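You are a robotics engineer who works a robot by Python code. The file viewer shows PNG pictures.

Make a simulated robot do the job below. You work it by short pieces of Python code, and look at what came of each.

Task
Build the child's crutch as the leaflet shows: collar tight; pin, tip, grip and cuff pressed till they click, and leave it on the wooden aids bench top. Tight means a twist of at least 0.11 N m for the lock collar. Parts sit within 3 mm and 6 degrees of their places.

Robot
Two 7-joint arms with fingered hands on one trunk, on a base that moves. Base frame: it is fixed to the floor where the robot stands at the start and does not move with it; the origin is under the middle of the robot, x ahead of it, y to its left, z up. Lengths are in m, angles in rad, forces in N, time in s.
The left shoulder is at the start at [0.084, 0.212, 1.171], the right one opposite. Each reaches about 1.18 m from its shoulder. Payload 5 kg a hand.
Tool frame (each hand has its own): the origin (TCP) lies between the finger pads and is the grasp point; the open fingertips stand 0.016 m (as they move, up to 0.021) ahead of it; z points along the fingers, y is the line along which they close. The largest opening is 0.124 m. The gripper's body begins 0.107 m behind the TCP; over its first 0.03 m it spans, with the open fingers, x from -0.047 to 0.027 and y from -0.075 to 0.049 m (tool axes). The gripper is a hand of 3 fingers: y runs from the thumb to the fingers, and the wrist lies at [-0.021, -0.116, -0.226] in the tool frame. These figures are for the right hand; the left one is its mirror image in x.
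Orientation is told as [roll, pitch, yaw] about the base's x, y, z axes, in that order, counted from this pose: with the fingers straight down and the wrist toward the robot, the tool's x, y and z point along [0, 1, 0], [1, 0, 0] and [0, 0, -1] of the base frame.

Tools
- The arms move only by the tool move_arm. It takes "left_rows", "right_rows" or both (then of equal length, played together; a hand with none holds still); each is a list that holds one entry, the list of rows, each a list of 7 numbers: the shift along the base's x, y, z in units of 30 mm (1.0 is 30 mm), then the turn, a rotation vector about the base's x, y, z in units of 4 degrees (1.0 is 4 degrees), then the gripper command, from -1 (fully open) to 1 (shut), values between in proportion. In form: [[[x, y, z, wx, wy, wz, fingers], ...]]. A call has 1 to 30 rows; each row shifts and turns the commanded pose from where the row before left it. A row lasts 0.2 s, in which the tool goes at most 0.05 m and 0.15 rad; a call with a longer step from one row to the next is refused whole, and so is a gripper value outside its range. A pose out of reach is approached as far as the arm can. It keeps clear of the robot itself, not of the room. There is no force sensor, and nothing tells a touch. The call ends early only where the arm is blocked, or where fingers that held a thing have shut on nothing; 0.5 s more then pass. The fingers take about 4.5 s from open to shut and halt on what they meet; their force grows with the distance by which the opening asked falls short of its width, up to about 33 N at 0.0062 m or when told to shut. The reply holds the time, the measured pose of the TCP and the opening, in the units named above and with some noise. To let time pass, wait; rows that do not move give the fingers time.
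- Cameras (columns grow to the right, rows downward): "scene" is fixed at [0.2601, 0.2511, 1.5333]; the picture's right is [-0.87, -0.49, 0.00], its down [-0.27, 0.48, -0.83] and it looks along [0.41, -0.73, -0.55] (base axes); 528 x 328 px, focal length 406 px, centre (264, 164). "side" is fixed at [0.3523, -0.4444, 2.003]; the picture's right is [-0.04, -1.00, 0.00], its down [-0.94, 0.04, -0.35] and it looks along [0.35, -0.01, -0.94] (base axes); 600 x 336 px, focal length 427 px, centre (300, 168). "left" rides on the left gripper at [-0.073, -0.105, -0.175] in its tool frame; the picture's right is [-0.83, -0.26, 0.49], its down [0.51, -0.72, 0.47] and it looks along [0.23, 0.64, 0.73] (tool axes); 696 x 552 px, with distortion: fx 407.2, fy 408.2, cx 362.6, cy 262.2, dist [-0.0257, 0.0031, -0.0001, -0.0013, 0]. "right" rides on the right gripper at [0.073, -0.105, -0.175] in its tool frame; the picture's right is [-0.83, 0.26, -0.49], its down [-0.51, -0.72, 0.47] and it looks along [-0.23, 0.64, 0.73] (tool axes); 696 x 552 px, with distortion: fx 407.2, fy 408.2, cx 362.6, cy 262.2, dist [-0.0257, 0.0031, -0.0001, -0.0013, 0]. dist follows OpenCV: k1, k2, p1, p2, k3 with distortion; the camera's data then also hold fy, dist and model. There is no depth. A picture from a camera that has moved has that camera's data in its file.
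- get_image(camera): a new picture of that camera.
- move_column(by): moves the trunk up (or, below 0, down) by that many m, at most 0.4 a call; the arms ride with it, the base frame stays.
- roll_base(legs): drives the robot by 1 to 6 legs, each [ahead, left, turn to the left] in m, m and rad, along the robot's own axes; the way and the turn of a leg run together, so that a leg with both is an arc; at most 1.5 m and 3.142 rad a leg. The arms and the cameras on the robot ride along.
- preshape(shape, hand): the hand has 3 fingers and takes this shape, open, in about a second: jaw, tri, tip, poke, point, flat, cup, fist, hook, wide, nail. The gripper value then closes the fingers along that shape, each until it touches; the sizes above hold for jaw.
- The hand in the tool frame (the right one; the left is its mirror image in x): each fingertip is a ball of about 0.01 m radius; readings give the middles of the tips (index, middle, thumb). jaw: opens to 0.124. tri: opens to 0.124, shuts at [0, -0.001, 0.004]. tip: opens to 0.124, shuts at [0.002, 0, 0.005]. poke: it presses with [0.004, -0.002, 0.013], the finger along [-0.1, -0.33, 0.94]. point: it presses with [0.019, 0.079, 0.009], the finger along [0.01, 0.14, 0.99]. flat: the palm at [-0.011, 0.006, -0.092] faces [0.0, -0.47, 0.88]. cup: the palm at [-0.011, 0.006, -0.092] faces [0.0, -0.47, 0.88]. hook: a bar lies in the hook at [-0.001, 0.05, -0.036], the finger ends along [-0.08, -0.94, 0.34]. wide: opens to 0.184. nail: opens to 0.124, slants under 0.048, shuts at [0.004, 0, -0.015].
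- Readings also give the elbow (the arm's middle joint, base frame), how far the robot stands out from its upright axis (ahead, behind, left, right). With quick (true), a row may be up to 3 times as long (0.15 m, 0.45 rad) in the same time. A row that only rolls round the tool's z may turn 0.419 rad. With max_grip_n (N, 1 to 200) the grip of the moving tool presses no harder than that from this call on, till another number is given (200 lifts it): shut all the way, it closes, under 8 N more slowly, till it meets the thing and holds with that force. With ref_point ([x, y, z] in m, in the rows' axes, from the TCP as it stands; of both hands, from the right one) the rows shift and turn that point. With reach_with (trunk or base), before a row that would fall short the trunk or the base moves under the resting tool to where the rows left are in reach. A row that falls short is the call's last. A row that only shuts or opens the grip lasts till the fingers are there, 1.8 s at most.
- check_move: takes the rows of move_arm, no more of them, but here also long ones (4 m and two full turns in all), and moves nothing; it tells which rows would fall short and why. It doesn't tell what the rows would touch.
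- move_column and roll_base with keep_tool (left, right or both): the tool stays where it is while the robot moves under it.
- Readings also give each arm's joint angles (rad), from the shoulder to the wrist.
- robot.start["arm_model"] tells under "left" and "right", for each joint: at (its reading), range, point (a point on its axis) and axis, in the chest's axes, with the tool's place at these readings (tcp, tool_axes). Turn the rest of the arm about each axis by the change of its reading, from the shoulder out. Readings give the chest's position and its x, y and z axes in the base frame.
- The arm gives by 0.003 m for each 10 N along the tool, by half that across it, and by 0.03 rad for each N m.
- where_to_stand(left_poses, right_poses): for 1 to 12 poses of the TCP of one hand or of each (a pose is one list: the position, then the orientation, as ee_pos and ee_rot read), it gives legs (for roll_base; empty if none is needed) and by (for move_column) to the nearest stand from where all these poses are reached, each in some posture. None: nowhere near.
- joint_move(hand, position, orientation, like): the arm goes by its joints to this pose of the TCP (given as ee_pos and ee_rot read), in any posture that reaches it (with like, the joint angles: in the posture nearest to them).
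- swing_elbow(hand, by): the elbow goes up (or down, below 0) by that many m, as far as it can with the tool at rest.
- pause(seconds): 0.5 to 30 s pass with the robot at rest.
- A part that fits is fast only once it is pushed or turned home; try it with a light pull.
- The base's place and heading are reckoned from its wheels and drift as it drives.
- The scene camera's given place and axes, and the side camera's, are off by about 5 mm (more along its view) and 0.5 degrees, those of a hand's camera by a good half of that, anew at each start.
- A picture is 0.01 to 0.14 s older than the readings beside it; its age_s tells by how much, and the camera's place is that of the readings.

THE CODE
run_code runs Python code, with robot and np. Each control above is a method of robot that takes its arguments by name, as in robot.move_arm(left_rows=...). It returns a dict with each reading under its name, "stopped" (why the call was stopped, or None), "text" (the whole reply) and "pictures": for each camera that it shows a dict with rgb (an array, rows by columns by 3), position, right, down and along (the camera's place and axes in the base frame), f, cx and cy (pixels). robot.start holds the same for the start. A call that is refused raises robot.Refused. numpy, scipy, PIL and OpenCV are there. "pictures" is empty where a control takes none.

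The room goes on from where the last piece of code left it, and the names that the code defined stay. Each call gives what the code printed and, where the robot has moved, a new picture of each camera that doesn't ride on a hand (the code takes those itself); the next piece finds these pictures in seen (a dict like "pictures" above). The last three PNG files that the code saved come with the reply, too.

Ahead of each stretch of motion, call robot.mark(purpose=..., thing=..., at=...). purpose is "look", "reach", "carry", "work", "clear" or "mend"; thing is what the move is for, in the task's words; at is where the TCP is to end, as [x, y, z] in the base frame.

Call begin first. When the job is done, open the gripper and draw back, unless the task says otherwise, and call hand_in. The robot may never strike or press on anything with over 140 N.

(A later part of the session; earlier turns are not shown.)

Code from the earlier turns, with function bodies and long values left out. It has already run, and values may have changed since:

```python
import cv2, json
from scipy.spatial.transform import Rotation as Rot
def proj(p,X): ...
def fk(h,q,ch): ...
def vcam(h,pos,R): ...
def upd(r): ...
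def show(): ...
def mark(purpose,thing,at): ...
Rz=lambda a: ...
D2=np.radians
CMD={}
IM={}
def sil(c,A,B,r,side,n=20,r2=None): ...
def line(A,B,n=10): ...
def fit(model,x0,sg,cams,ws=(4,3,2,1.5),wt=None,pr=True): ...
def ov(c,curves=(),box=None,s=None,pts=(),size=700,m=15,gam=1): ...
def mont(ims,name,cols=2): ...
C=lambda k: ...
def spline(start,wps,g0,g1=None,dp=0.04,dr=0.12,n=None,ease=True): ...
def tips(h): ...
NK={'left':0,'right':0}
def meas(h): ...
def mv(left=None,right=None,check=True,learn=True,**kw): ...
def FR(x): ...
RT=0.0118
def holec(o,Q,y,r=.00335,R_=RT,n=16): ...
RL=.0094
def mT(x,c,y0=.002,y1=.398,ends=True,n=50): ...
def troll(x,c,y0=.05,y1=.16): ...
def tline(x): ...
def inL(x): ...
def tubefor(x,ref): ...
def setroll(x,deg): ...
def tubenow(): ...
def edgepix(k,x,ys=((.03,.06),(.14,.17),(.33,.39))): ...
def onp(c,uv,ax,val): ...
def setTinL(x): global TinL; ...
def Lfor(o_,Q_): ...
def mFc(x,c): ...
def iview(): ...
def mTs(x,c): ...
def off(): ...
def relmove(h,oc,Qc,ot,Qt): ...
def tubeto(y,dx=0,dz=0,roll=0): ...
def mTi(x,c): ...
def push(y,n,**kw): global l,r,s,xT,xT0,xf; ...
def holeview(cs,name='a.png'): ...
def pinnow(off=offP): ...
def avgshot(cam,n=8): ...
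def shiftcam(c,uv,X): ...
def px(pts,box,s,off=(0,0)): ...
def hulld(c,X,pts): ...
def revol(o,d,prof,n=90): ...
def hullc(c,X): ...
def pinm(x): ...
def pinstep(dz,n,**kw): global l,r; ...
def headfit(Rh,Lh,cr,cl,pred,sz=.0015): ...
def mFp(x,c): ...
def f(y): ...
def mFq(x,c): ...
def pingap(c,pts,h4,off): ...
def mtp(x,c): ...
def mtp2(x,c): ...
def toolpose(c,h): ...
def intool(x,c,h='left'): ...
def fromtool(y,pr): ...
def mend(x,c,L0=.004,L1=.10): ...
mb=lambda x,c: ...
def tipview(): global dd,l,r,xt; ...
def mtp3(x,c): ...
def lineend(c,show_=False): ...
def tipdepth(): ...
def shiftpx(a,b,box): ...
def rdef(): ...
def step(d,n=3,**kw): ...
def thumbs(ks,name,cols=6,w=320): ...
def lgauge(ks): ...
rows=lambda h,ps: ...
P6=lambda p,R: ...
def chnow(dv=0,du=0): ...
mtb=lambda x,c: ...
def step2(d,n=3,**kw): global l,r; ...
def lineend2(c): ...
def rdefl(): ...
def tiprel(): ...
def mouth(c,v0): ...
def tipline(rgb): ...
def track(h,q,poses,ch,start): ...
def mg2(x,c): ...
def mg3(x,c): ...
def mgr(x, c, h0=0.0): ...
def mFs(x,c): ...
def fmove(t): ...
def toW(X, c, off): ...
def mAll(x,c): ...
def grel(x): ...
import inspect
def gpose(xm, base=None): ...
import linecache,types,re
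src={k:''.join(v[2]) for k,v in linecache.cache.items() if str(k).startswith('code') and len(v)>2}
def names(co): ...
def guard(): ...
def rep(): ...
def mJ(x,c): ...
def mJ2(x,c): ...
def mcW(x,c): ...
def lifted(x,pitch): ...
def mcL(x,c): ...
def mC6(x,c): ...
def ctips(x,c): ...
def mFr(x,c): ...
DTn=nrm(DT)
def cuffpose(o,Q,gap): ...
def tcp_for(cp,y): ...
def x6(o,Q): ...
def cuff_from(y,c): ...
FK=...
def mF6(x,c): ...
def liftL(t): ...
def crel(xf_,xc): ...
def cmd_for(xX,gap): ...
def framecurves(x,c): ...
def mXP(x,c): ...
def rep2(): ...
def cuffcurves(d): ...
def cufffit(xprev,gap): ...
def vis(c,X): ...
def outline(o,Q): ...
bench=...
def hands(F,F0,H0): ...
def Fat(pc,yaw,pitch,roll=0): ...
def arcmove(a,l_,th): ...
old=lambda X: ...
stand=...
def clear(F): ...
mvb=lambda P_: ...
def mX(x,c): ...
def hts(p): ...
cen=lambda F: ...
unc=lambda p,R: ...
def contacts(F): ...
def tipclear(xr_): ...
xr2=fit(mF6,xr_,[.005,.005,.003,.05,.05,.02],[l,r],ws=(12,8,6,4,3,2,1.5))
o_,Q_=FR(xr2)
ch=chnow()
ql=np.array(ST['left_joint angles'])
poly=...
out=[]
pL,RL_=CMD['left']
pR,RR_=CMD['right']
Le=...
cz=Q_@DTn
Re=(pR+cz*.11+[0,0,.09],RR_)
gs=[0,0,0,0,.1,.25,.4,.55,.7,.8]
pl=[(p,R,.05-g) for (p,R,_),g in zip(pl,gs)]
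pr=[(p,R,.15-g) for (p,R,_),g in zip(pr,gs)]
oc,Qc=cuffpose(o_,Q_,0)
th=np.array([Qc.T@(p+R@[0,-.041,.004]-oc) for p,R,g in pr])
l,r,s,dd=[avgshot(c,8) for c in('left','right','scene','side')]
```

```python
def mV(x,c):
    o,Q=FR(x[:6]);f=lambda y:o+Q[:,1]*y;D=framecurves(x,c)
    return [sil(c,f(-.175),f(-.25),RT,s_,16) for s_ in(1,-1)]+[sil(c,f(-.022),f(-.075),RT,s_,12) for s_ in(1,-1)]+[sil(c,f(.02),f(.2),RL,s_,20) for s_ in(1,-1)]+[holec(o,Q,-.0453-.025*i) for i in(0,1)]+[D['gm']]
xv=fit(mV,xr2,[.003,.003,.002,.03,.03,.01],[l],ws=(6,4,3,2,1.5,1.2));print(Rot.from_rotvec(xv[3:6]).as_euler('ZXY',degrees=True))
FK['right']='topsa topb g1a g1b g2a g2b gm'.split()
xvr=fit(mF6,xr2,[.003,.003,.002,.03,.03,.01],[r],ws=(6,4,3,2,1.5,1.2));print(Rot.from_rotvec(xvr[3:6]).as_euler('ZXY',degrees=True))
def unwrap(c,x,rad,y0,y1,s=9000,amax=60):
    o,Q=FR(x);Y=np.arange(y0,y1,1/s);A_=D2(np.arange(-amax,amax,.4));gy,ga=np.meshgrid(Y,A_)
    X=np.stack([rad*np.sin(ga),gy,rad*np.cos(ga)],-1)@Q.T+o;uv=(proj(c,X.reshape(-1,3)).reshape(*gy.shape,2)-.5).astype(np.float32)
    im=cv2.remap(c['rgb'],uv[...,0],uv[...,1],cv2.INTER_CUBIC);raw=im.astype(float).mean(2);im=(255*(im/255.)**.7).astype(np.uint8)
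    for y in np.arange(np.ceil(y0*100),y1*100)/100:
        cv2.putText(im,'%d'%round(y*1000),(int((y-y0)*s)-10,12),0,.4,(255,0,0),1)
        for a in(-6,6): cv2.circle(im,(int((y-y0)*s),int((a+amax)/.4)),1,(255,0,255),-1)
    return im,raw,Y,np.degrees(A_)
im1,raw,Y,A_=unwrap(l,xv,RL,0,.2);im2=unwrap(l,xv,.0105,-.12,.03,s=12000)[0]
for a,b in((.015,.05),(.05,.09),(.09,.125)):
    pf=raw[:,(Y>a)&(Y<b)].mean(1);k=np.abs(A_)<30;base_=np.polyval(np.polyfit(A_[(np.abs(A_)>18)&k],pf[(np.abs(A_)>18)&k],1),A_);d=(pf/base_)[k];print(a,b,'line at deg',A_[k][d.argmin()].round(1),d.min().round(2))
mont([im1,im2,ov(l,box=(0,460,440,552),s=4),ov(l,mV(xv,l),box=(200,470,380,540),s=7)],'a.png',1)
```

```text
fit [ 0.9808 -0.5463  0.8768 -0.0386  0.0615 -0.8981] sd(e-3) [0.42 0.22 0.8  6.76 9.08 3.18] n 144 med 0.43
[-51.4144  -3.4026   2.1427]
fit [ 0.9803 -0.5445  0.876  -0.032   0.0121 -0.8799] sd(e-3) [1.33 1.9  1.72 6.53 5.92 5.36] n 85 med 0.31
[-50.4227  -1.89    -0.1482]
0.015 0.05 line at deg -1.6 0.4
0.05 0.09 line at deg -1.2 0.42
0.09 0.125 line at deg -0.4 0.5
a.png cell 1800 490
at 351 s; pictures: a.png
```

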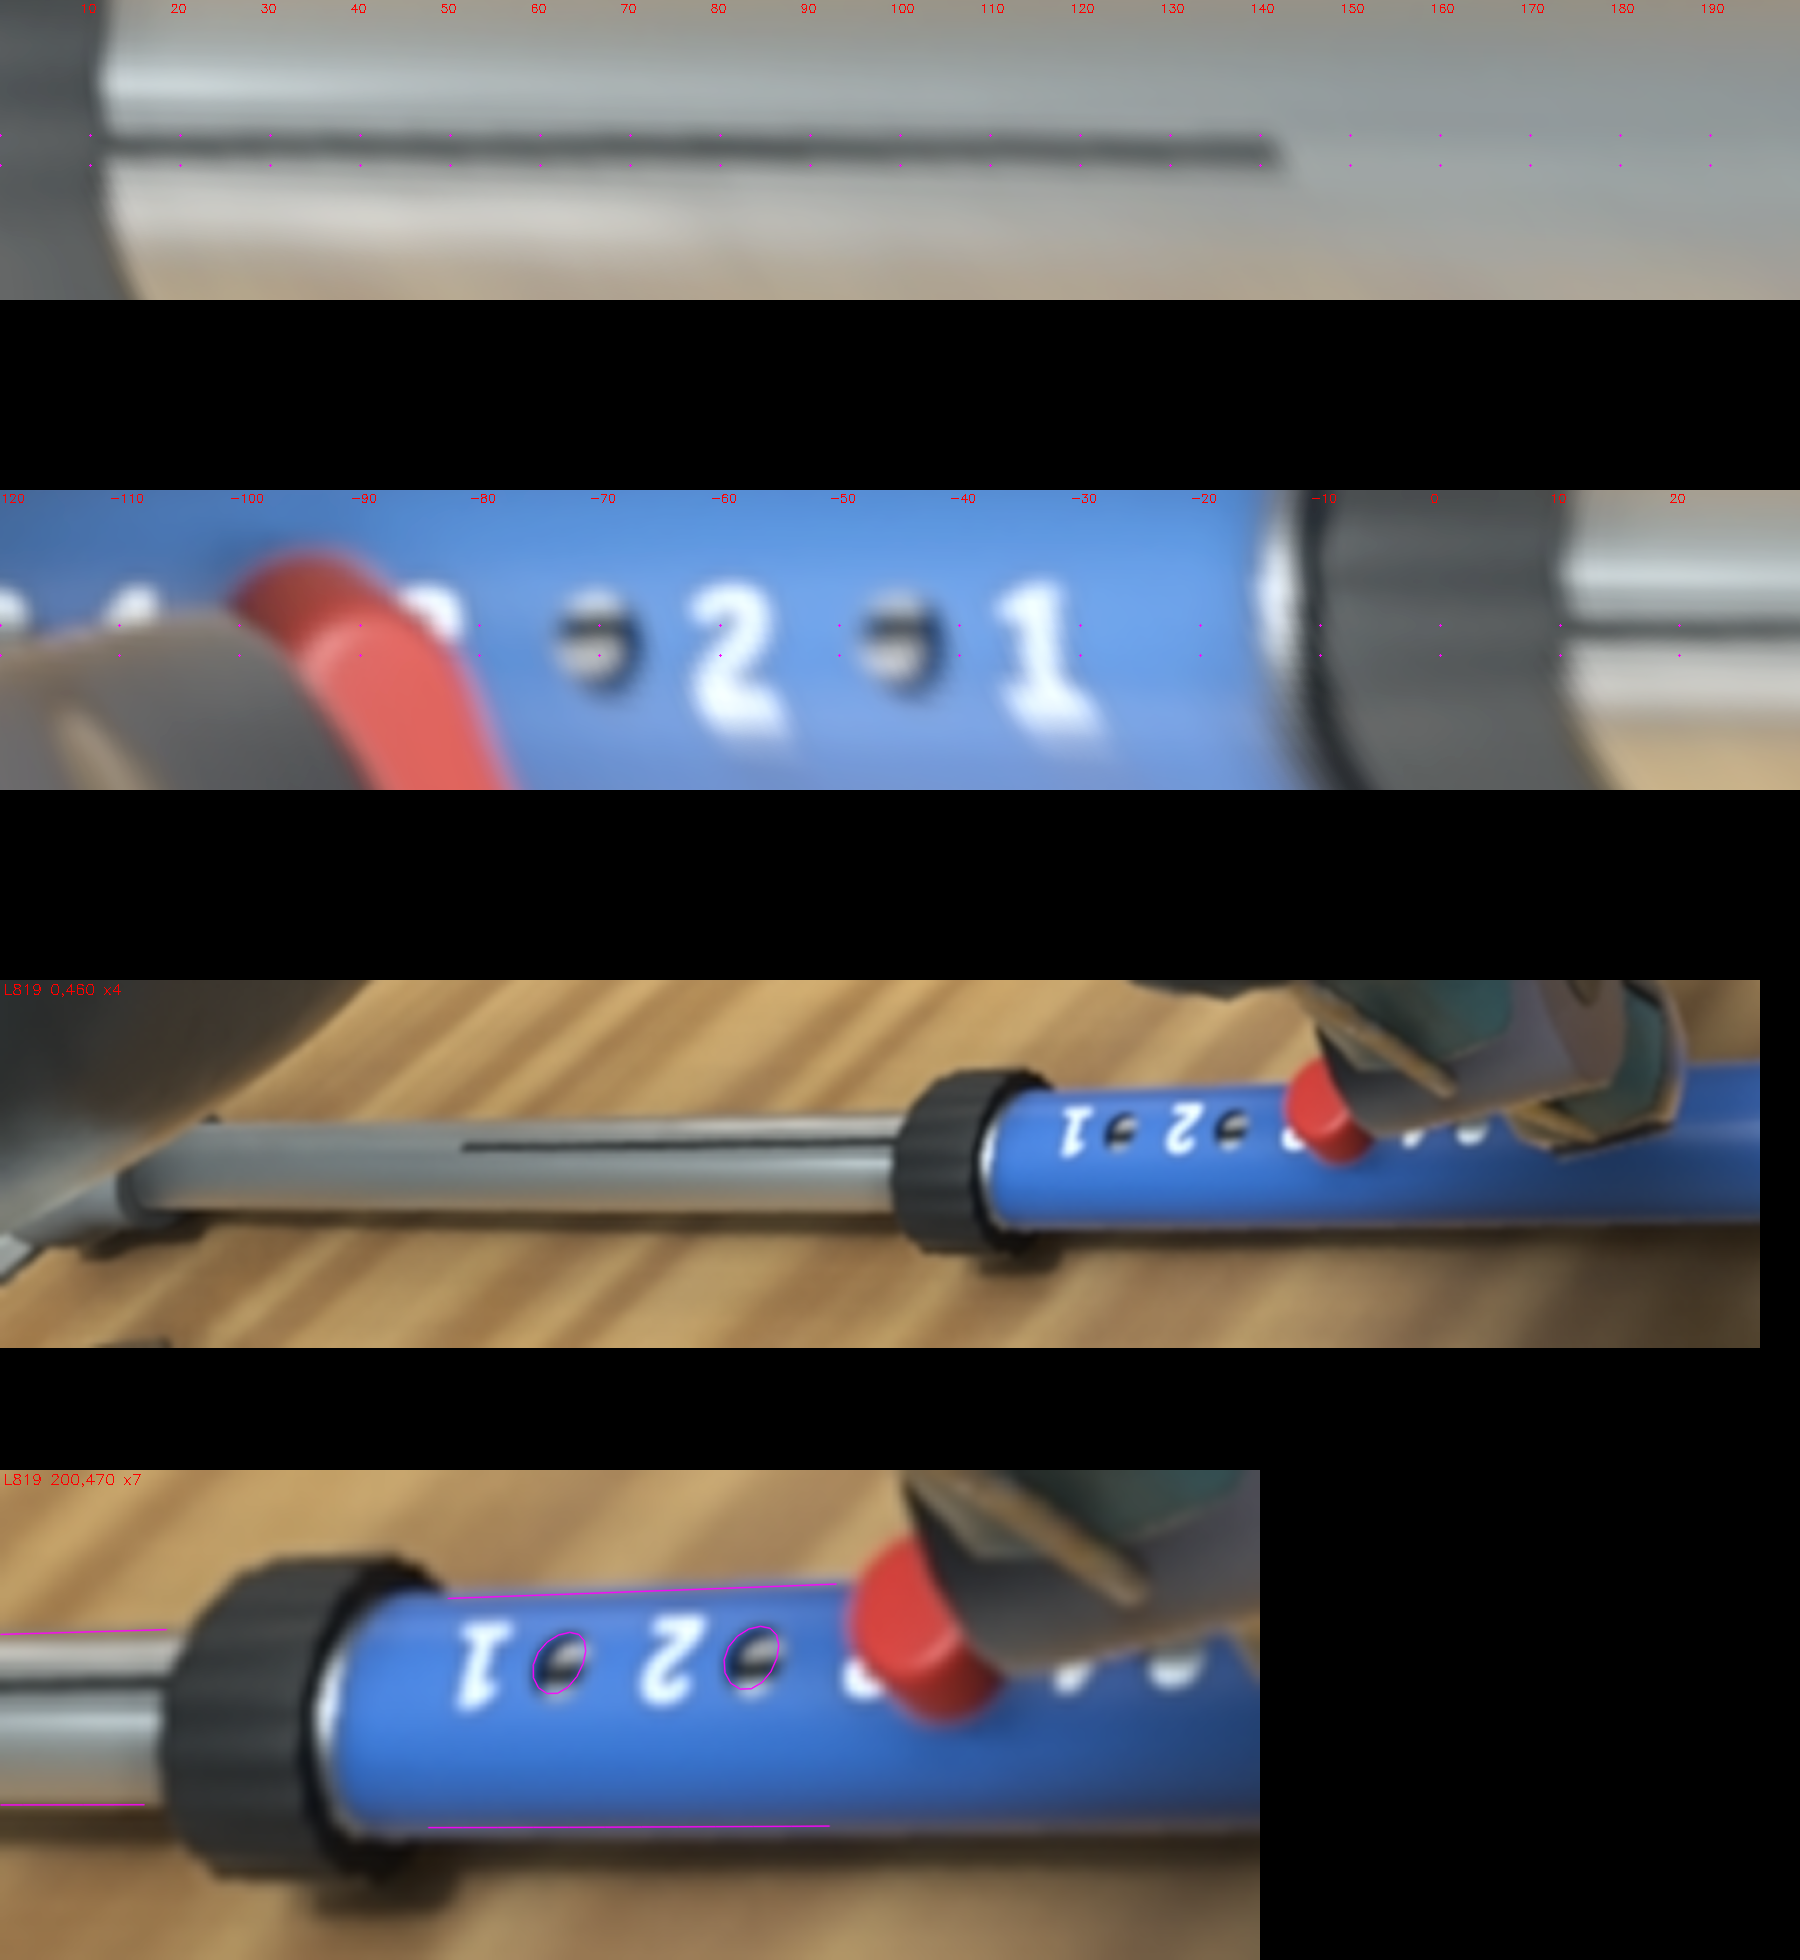

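```python
def mV2(x,c):
    o,Q=FR(x[:6]);f=lambda y:o+Q[:,1]*y;D=framecurves(x,c)
    return [sil(c,f(-.175),f(-.25),x[6],s_,16) for s_ in(1,-1)]+[sil(c,f(-.022),f(-.075),x[6],s_,12) for s_ in(1,-1)]+[sil(c,f(.02),f(.2),x[7],s_,20) for s_ in(1,-1)]+[holec(o,Q,-.0453-.025*i) for i in(0,1)]+[D['gm']]
xv2=fit(mV2,np.r_[xr2,RT,RL],[.001,.001,.0007,.002,.002,.002,5e-4,5e-4],[l],ws=(6,4,3,2,1.5,1.2));print(Rot.from_rotvec(xv2[3:6]).as_euler('ZXY',degrees=True))
def lineend(c,x):
    im,raw,Y,A_=unwrap(c,x,RL,-.08,.26,s=5800);k=np.abs(A_)<14;m=raw[:,(Y>.09)&(Y<.125)].mean(1);a0=A_[k][m[k].argmin()]
    pf=raw[np.abs(A_-a0)<2.5].mean(0);lo=pf[(Y>.115)&(Y<.128)].mean();hi=pf[(Y>.148)&(Y<.158)].mean();kk=(Y>.12)&(pf>(lo+hi)/2);print(c.get('key'),'line angle %.1f end mm %.1f'%(a0,Y[kk][0]*1000));return im
ims=[lineend(l,xv2[:6])]
c=C('R578')
def mV3(x,c):
    o,Q=FR(x[:6]);f=lambda y:o+Q[:,1]*y
    return [sil(c,f(-.022),f(-.08),x[6],s_,12) for s_ in(1,-1)]+[sil(c,f(-.2),f(-.24),x[6],s_,12) for s_ in(1,-1)]+[sil(c,f(.02),f(.2),x[7],s_,20) for s_ in(1,-1)]+[holec(o,Q,-.0453-.025*i) for i in(0,1,3,4)]
x_=fit(mV3,np.r_[.7972,.0564,.878,-.001,.062,-.01,RT,RL],[.001,.001,.0007,.002,.002,.002,5e-4,5e-4],[c],ws=(6,4,3,2,1.5,1.2));ims.append(lineend(c,x_[:6]))
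mont(ims,'a.png',1)
# what the earlier checks printed / used
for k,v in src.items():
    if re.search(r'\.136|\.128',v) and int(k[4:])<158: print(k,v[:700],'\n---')
```

```text
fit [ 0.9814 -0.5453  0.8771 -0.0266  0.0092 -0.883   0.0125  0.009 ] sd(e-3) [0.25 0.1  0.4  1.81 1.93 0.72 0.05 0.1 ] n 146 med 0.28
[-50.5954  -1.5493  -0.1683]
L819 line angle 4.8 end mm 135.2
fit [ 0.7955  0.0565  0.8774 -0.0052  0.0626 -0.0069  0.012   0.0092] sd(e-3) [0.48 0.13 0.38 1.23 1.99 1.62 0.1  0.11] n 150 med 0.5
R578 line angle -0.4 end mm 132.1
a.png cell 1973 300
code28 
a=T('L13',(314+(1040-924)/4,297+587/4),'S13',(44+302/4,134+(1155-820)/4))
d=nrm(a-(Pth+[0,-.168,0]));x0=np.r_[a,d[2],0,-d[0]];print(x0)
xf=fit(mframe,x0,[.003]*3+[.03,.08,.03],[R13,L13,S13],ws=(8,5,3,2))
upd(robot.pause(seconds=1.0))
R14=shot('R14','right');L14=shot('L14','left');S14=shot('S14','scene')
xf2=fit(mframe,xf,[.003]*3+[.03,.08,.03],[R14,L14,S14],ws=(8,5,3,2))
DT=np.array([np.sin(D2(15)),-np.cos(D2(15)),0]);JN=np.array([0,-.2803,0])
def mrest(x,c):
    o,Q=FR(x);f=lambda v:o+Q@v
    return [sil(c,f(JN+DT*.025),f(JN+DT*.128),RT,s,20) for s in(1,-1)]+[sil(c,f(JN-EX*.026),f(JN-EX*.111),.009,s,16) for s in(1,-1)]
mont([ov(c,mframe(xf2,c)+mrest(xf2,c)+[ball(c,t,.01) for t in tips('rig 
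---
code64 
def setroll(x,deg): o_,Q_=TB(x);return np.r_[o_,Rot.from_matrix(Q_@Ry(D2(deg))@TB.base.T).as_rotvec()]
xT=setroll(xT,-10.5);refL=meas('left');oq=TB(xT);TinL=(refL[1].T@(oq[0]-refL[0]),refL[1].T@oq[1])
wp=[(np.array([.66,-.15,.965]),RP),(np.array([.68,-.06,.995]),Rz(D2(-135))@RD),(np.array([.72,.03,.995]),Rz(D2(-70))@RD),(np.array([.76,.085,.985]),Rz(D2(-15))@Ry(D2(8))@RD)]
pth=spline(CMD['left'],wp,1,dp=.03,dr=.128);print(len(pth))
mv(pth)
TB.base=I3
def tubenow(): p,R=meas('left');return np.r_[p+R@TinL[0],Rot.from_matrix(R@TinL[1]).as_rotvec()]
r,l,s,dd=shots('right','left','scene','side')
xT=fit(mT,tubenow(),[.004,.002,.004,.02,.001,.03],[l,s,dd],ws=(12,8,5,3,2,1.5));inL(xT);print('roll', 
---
at 351 s; pictures: a.png
```

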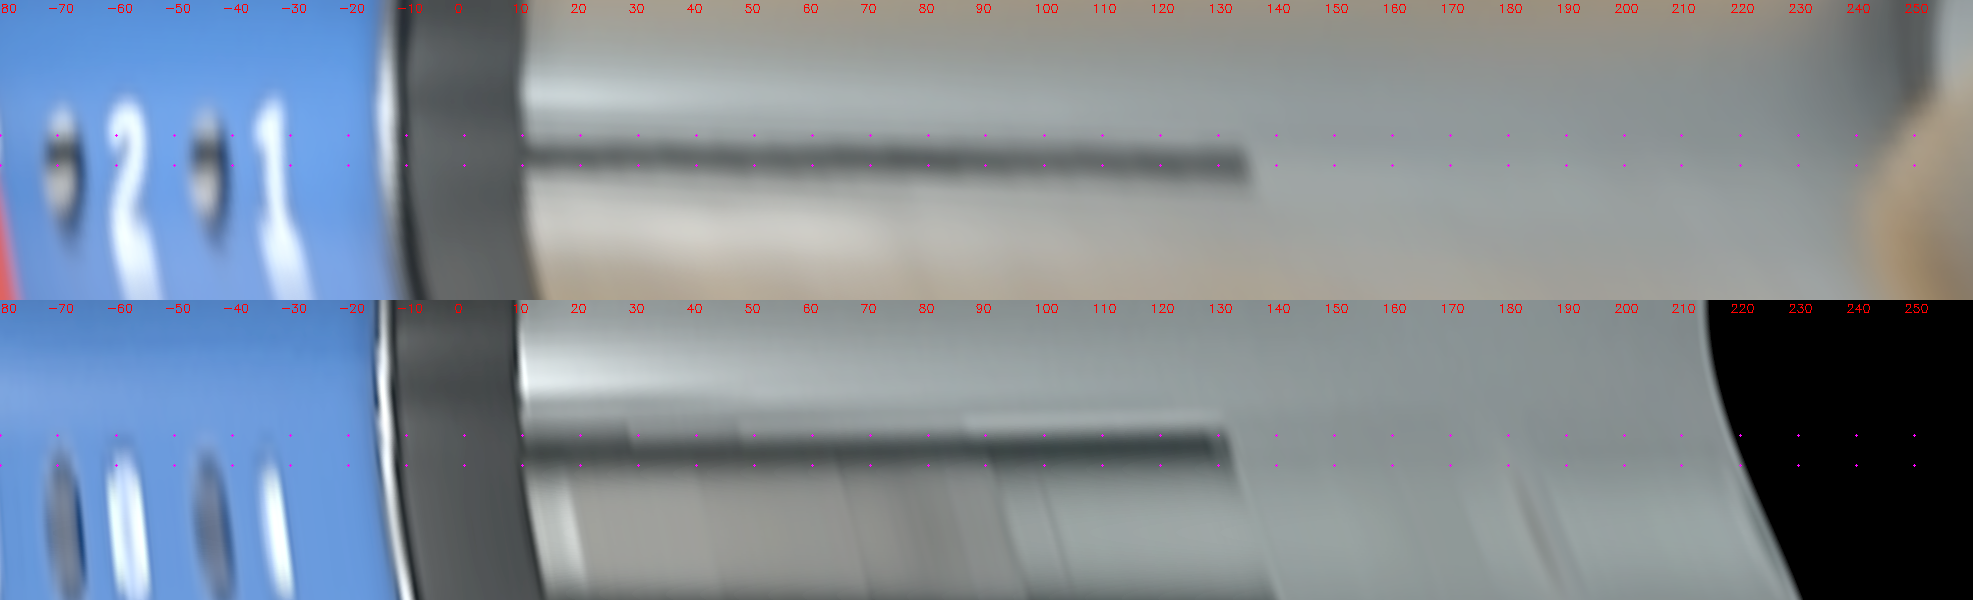

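```python
o,Q=FR(xv2[:6]);cf=Q.T@(l['position']-o);va=np.arctan2(-cf[0],cf[2]);print('view angle',np.degrees(va),cf)
e=Q@np.array([np.cos(va),0,np.sin(va)]);ts=np.arange(-.017,.017,.0001)
def prof(y0,y1):
    X=o+Q[:,1]*np.linspace(y0,y1,60)[:,None,None]+e*ts[None,:,None];uv=(proj(l,X.reshape(-1,3)).reshape(60,len(ts),2)-.5).astype(np.float32)
    return cv2.remap(l['rgb'].astype(np.float32),uv[...,0],uv[...,1],cv2.INTER_CUBIC).mean(0)
ims=[]
for y0,y1 in((-.024,-.019),(-.0465,-.044),(-.0715,-.069),(.018,.04),(.07,.1),(.1,.125),(.15,.19)):
    pf=prof(y0,y1);im=np.full((280,1700,3),255,np.uint8)
    for t in range(-16,17): cv2.line(im,((t+17)*50,0),((t+17)*50,280),(220,220,220),1);cv2.putText(im,str(t),((t+17)*50-6,275),0,.4,(0,0,0),1)
    for ch_,col in enumerate(((255,0,0),(0,160,0),(0,0,255))): cv2.polylines(im,[np.c_[(ts*1000+17)*50,262-pf[:,ch_]].astype(np.int32)],False,col,1,cv2.LINE_AA)
    cv2.putText(im,'%g..%g'%(y0,y1),(5,15),0,.5,(0,0,0),1);ims.append(im)
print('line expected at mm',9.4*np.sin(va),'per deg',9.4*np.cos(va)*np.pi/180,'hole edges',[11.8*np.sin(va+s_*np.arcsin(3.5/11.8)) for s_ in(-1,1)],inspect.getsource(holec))
mont(ims,'a.png',1)
```

```text
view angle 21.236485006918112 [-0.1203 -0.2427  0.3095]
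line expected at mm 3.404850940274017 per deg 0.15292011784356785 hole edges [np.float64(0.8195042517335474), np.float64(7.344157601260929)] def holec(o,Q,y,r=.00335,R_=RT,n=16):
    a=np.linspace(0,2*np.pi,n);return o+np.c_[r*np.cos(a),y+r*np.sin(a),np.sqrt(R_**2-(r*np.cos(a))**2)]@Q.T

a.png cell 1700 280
at 351 s; pictures: a.png
```

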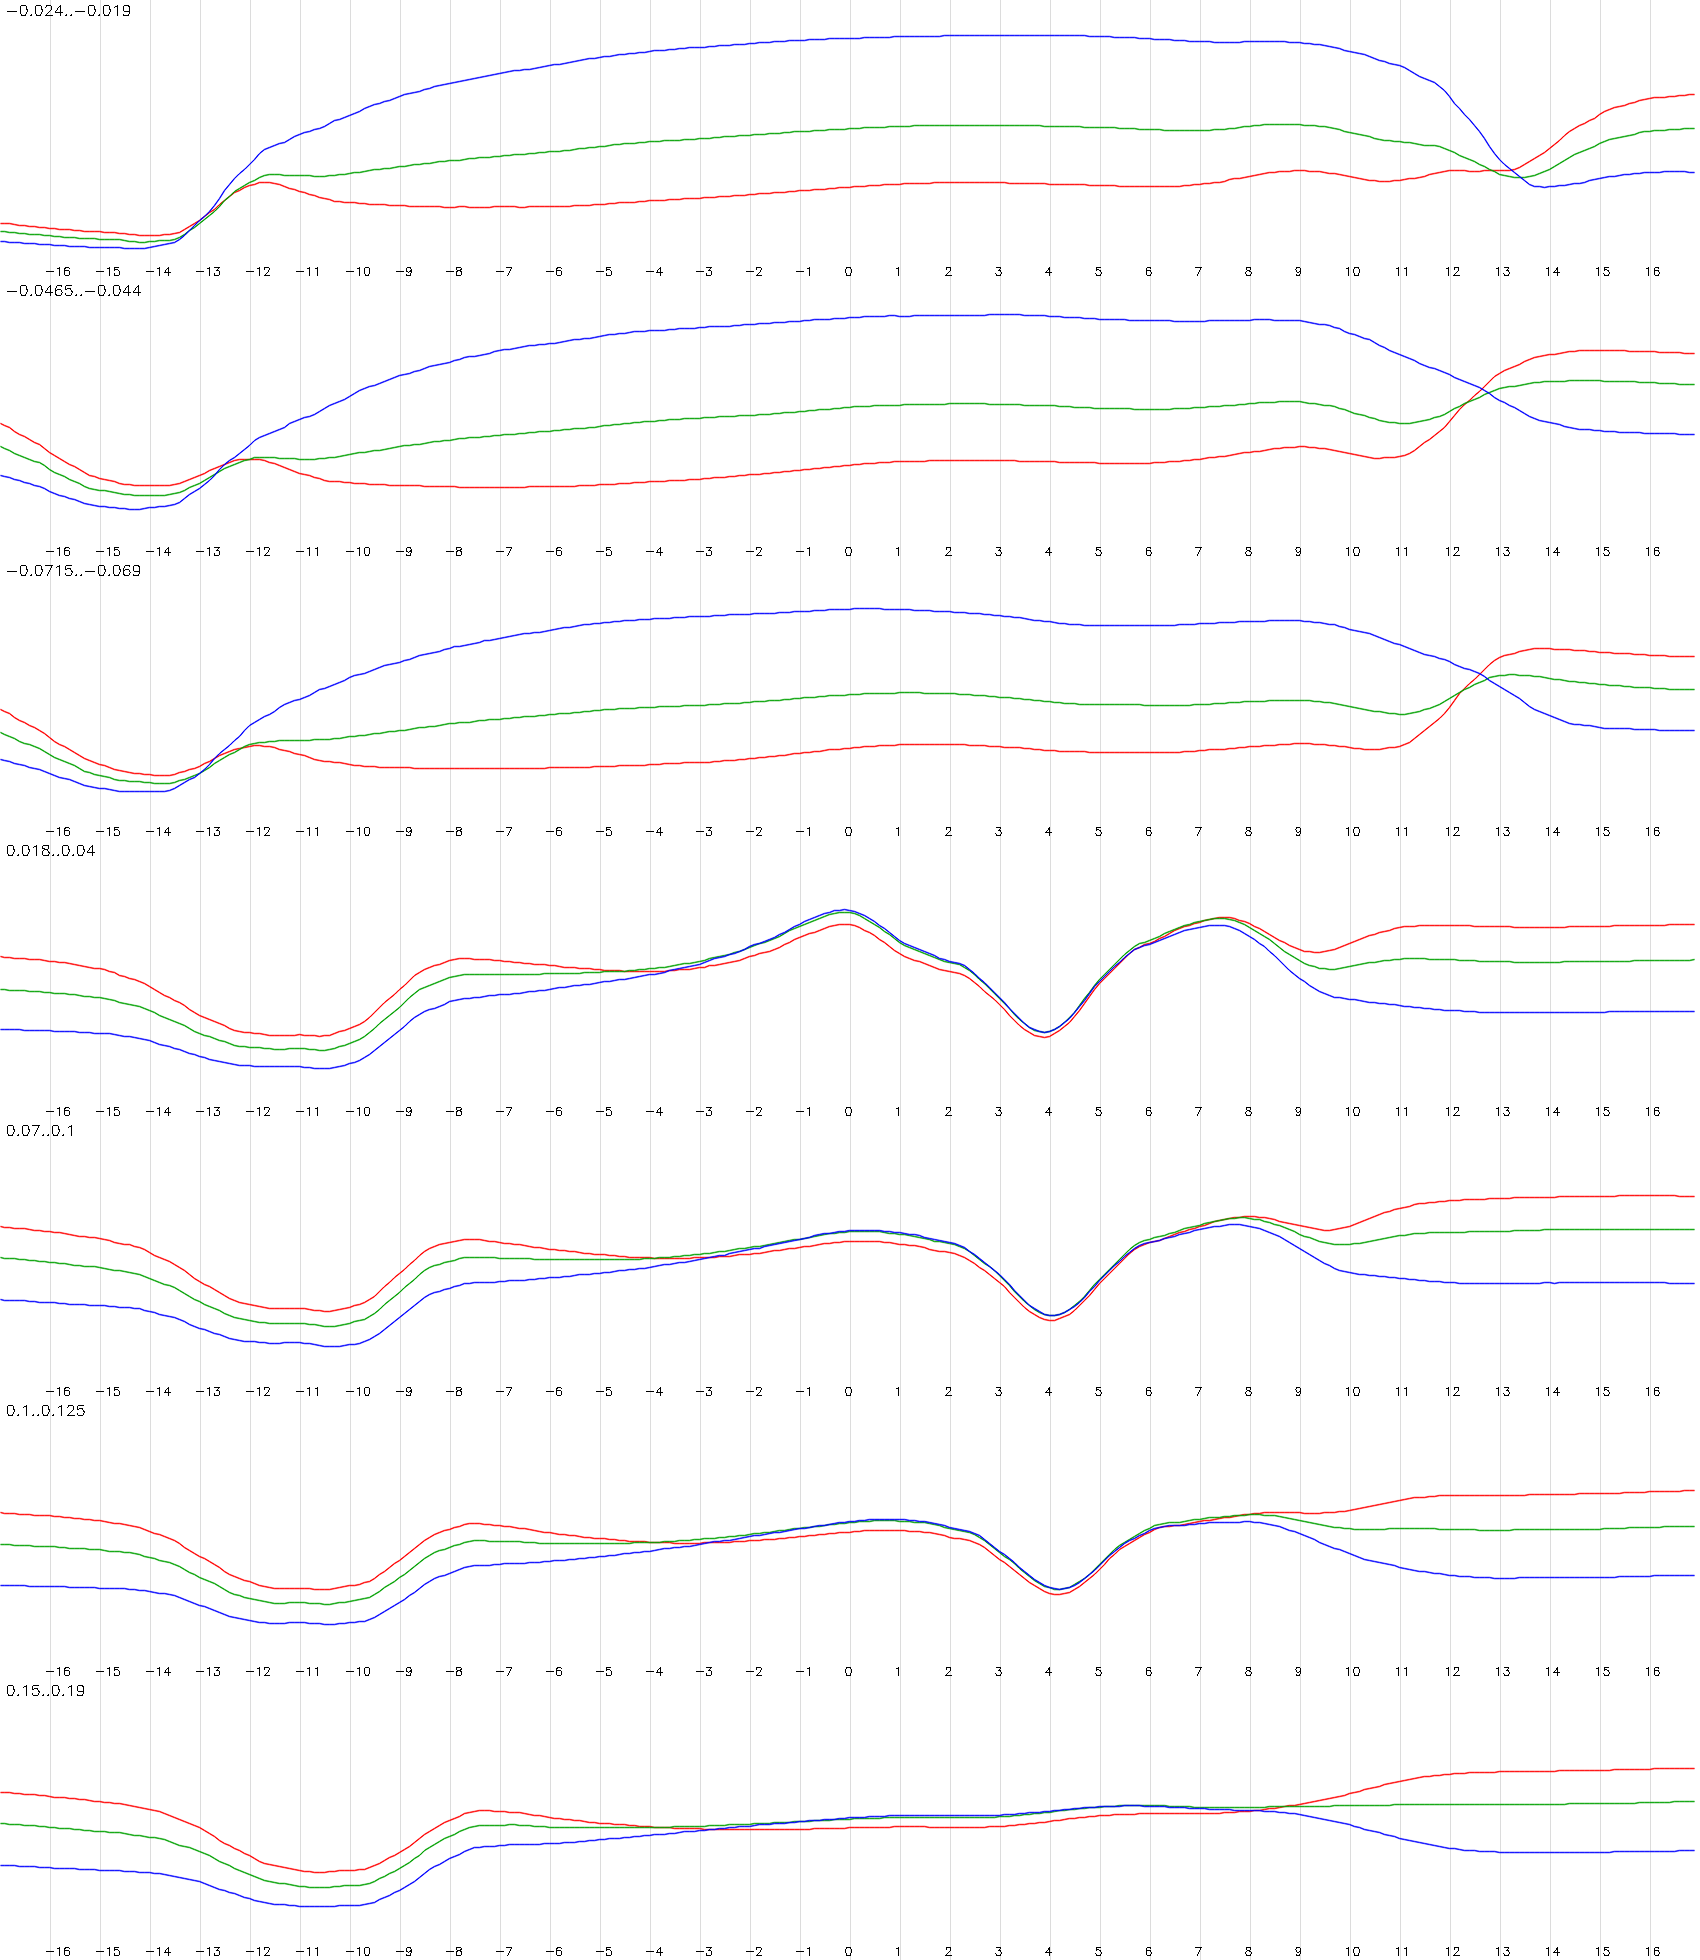

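```python
ims=[]
keys=[k for k in IM if k[0] in 'LR'];pick=[]
for k in keys:
    n=int(k[1:]) if k[1:].isdigit() else -1
    if 53<=n<=400:
        c=C(k);X=np.array([.81,.055,.88]);d=X-c['position'];z=d@c['along']
        if z>0:
            uv=proj(c,X);free=(uv[0]<330 if k[0]=='R' else -cv2.pointPolygonTest(poly,tuple(map(float,uv)),True)>20)
            if 20<uv[0]<680 and 20<uv[1]<540 and free and all(np.linalg.norm(c['position']-C(q)['position'])>.05 for q in pick): pick.append(k)
print(pick)
def crop(c,X,h=.04):
    uv=proj(c,X);d=(X-c['position'])@c['along'];h_=h*407/d;im=ov(c,box=(uv[0]-h_,uv[1]-h_,uv[0]+h_,uv[1]+h_),size=900,gam=.7);f_=480/max(im.shape[:2]);return cv2.resize(im,None,fx=f_,fy=f_,interpolation=cv2.INTER_AREA)
ims=[crop(C(k),np.array([.81,.055,.88])) for k in pick[:8]]+[crop(C('R578'),np.array([.797,.05,.88])),crop(l,o+Q@[0,-.005,0]),crop(C('R562'),np.array([.797,-.039,.89]),.025),crop(r,o+Q@[0,-.095,.012],.03)]
mont(ims,'a.png',4)
d0=[k for k in IM if k[0]=='D'][0];print(d0)
mont([ov(C(d0),box=(130,30,600,336),s=3),ov(dd,box=(130,30,600,336),s=3)],'b.png',1)
```

```text
['R53', 'L53', 'L59', 'L64', 'L70', 'L220', 'R319', 'R388']
a.png cell 480 480
D
b.png cell 1410 918
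at 351 s; pictures: a.png, b.png
```

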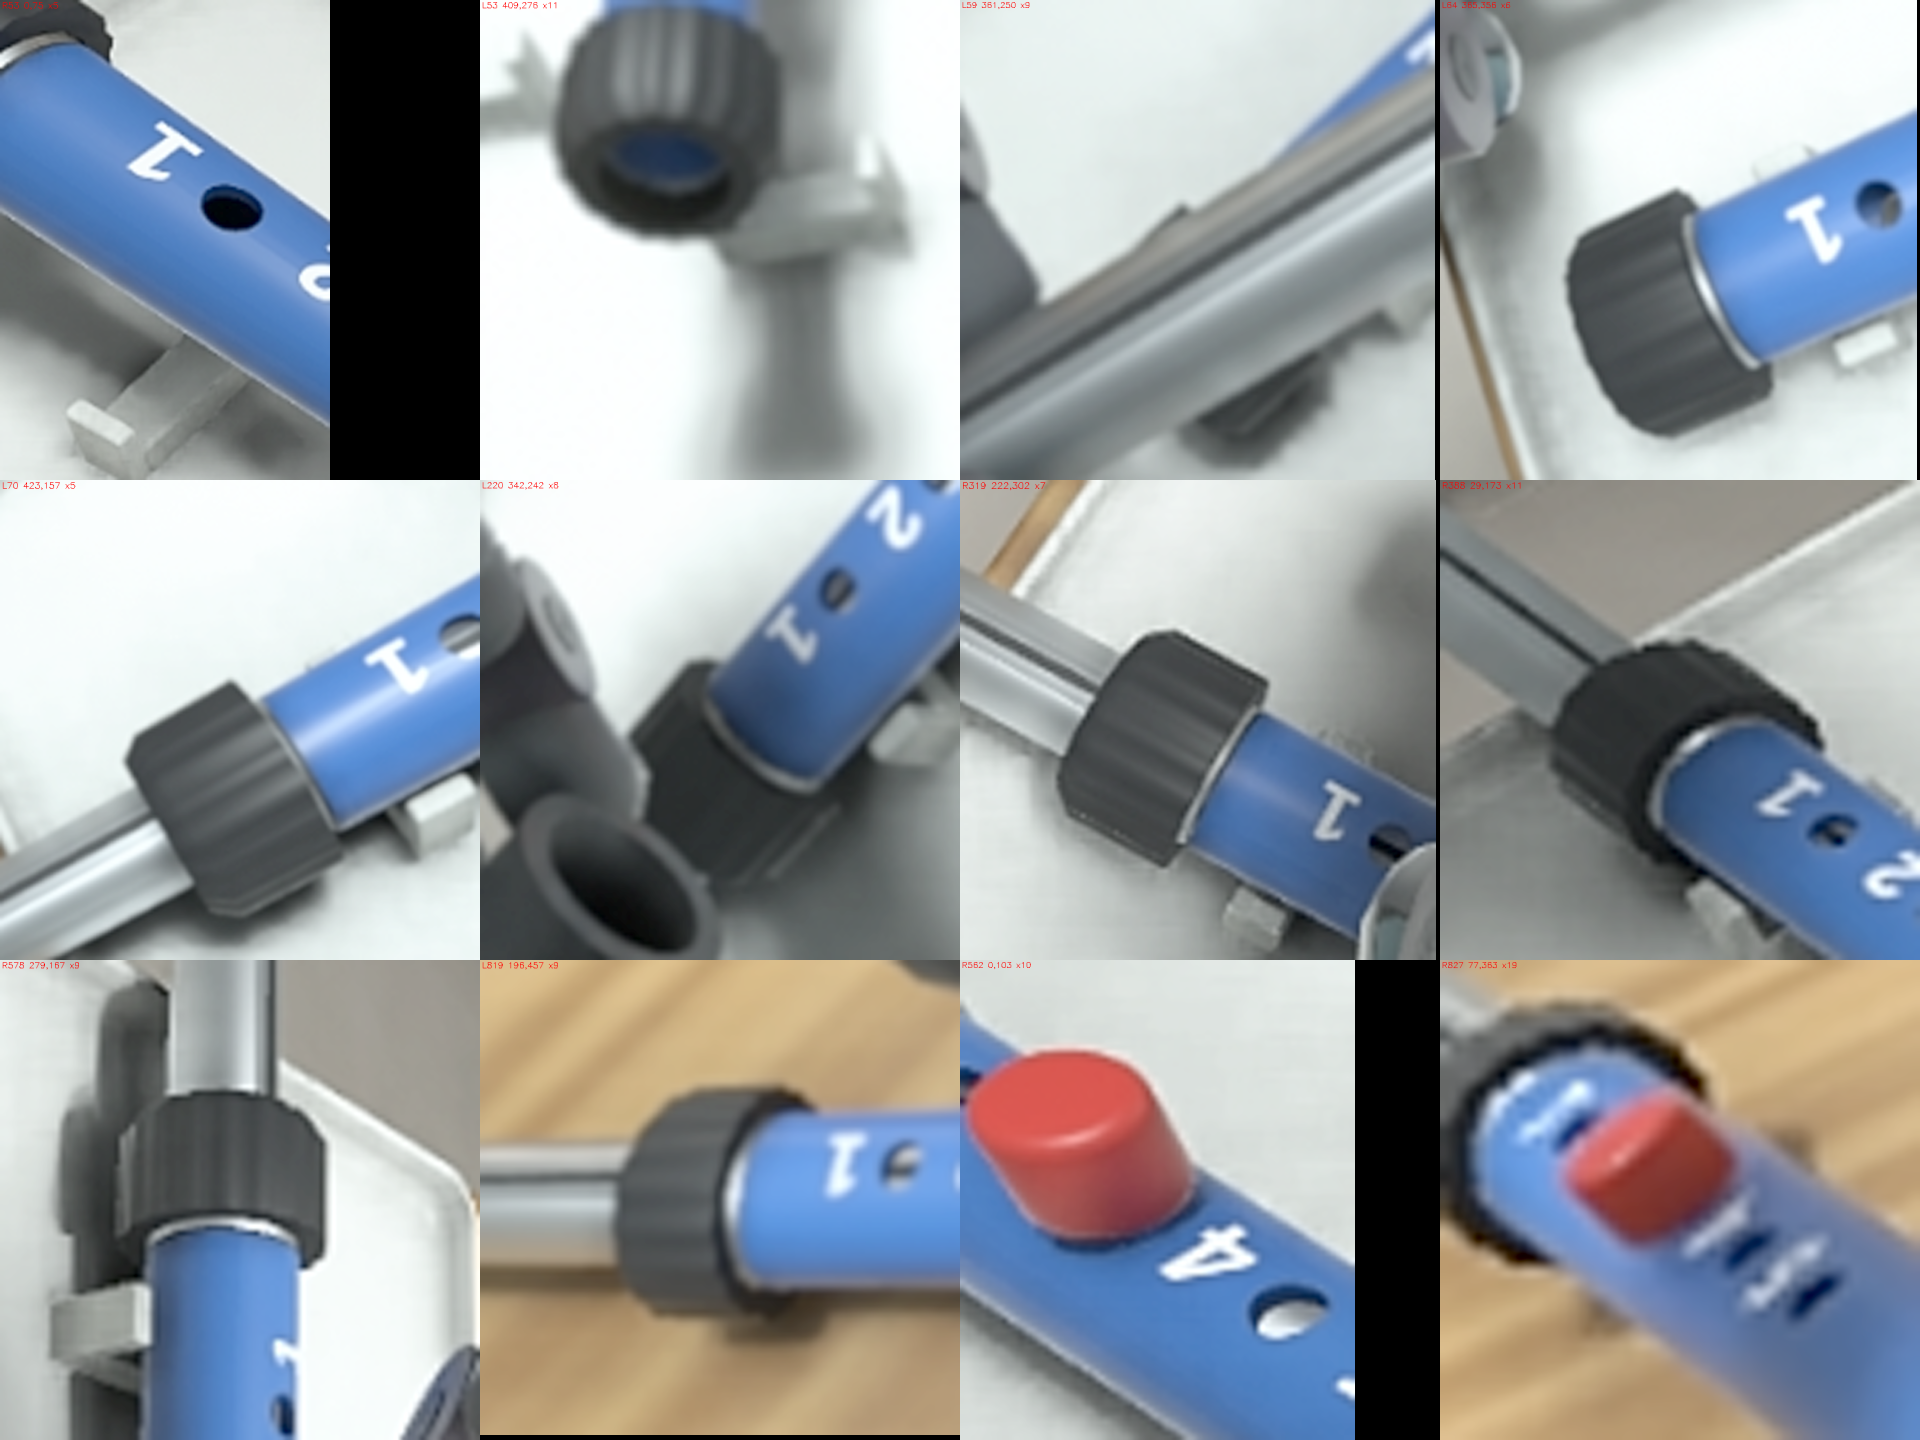

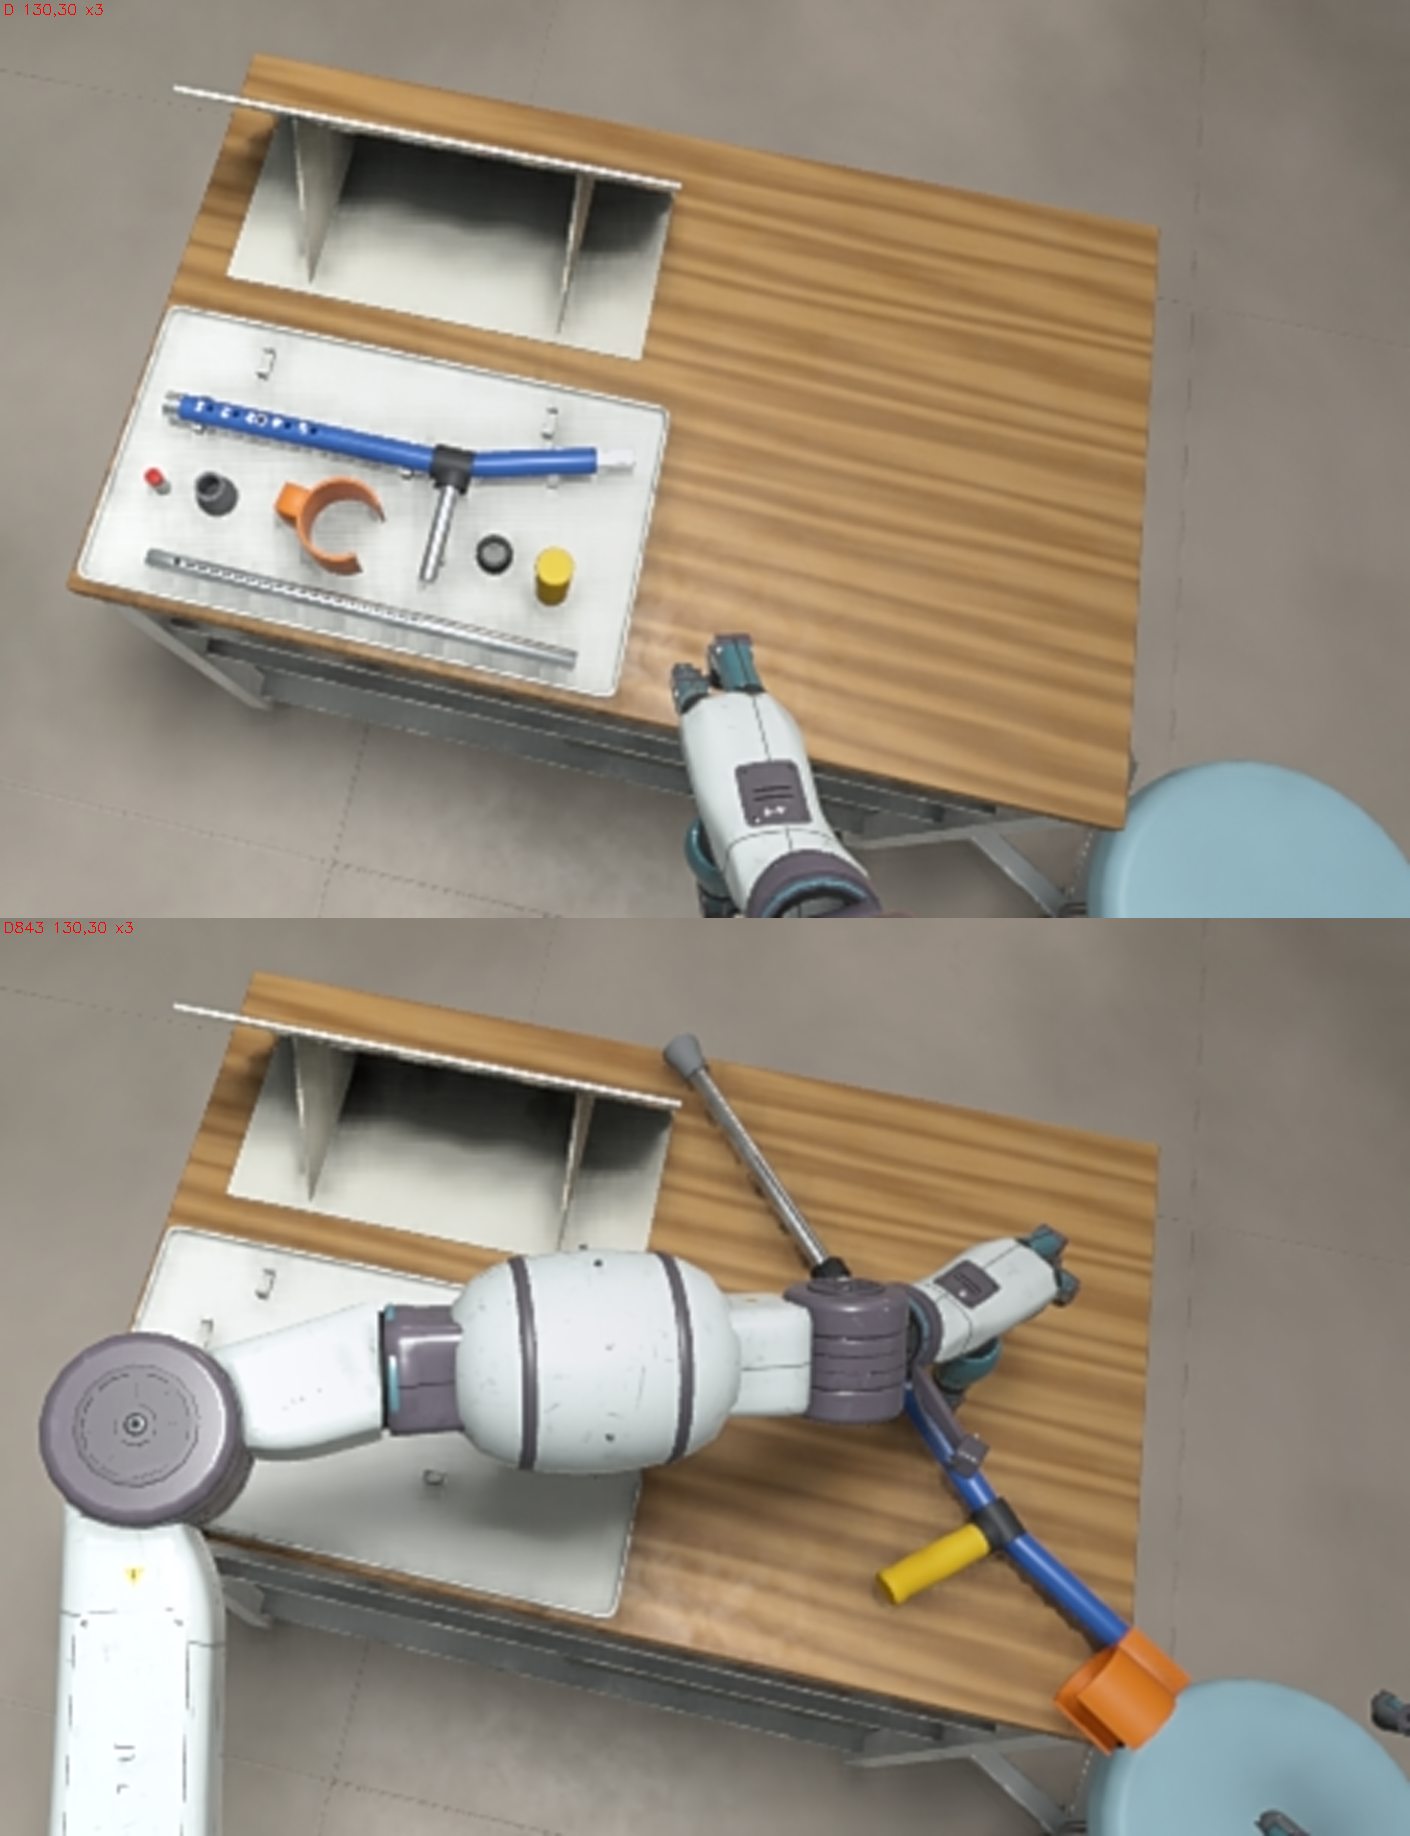

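```python
res=upd(robot.pause(seconds=3.0))
l2,r2=[avgshot(c,6) for c in('left','right')]
xw=fit(mF6,xvr,[.003,.003,.002,.03,.03,.01],[r2],ws=(6,4,3,2,1.5,1.2));print(Rot.from_rotvec(xw[3:6]).as_euler('ZXY',degrees=True),contacts(FR(xw)))
print(shiftpx(r,r2,(30,480,110,550)),shiftpx(r,r2,(185,420,290,520)),shiftpx(r,r2,(180,260,280,380)))
X=np.vstack(outline(*FR(xw)))
for h in CMD: print(h,'fingertips to crutch',np.linalg.norm(np.array(tips(h))[:,None]-X[None],axis=2).min().round(3))
mont([l2['rgb'],r2['rgb']],'a.png')
```

```text
fit [ 0.9799 -0.5448  0.8754 -0.0353  0.0137 -0.8807] sd(e-3) [1.31 1.89 1.71 6.51 5.77 5.3 ] n 85 med 0.29
[-50.4665  -2.0969  -0.1461] [(array([ 0.658, -0.795]), np.float64(2.9)), (array([ 0.695, -0.624]), np.float64(18.8)), (array([ 1.203, -0.354]), np.float64(-4.5))]
[-0.1563  0.0462] [-0.2479 -0.0681] [0.0856 0.0184]
left fingertips to crutch 0.142
right fingertips to crutch 0.101
a.png cell 696 552
at 354 s; pictures: scene, side, a.png
```

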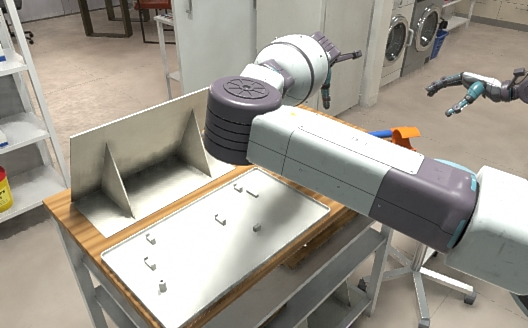

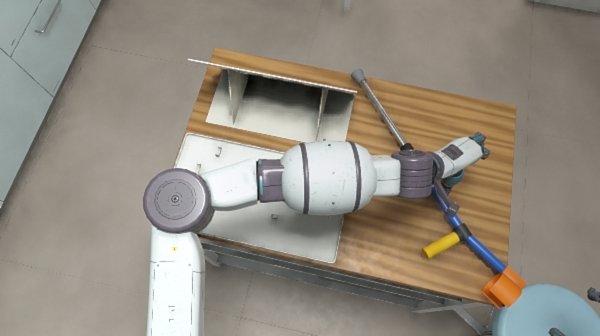

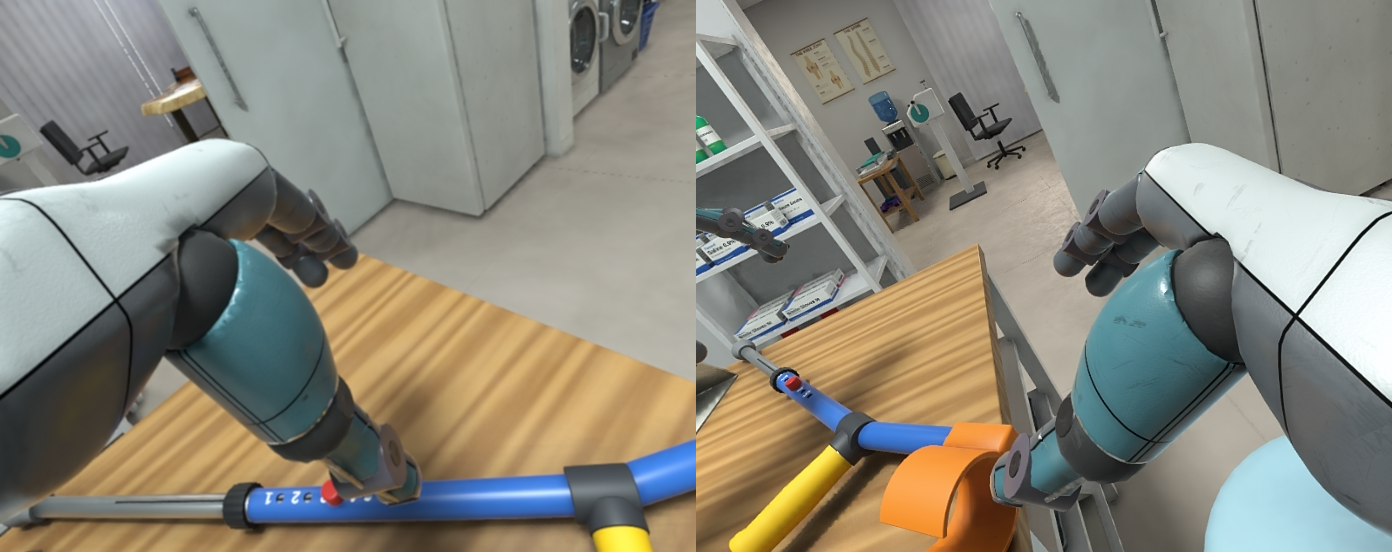

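Request:
hand_in()

```text
Handed in.
```

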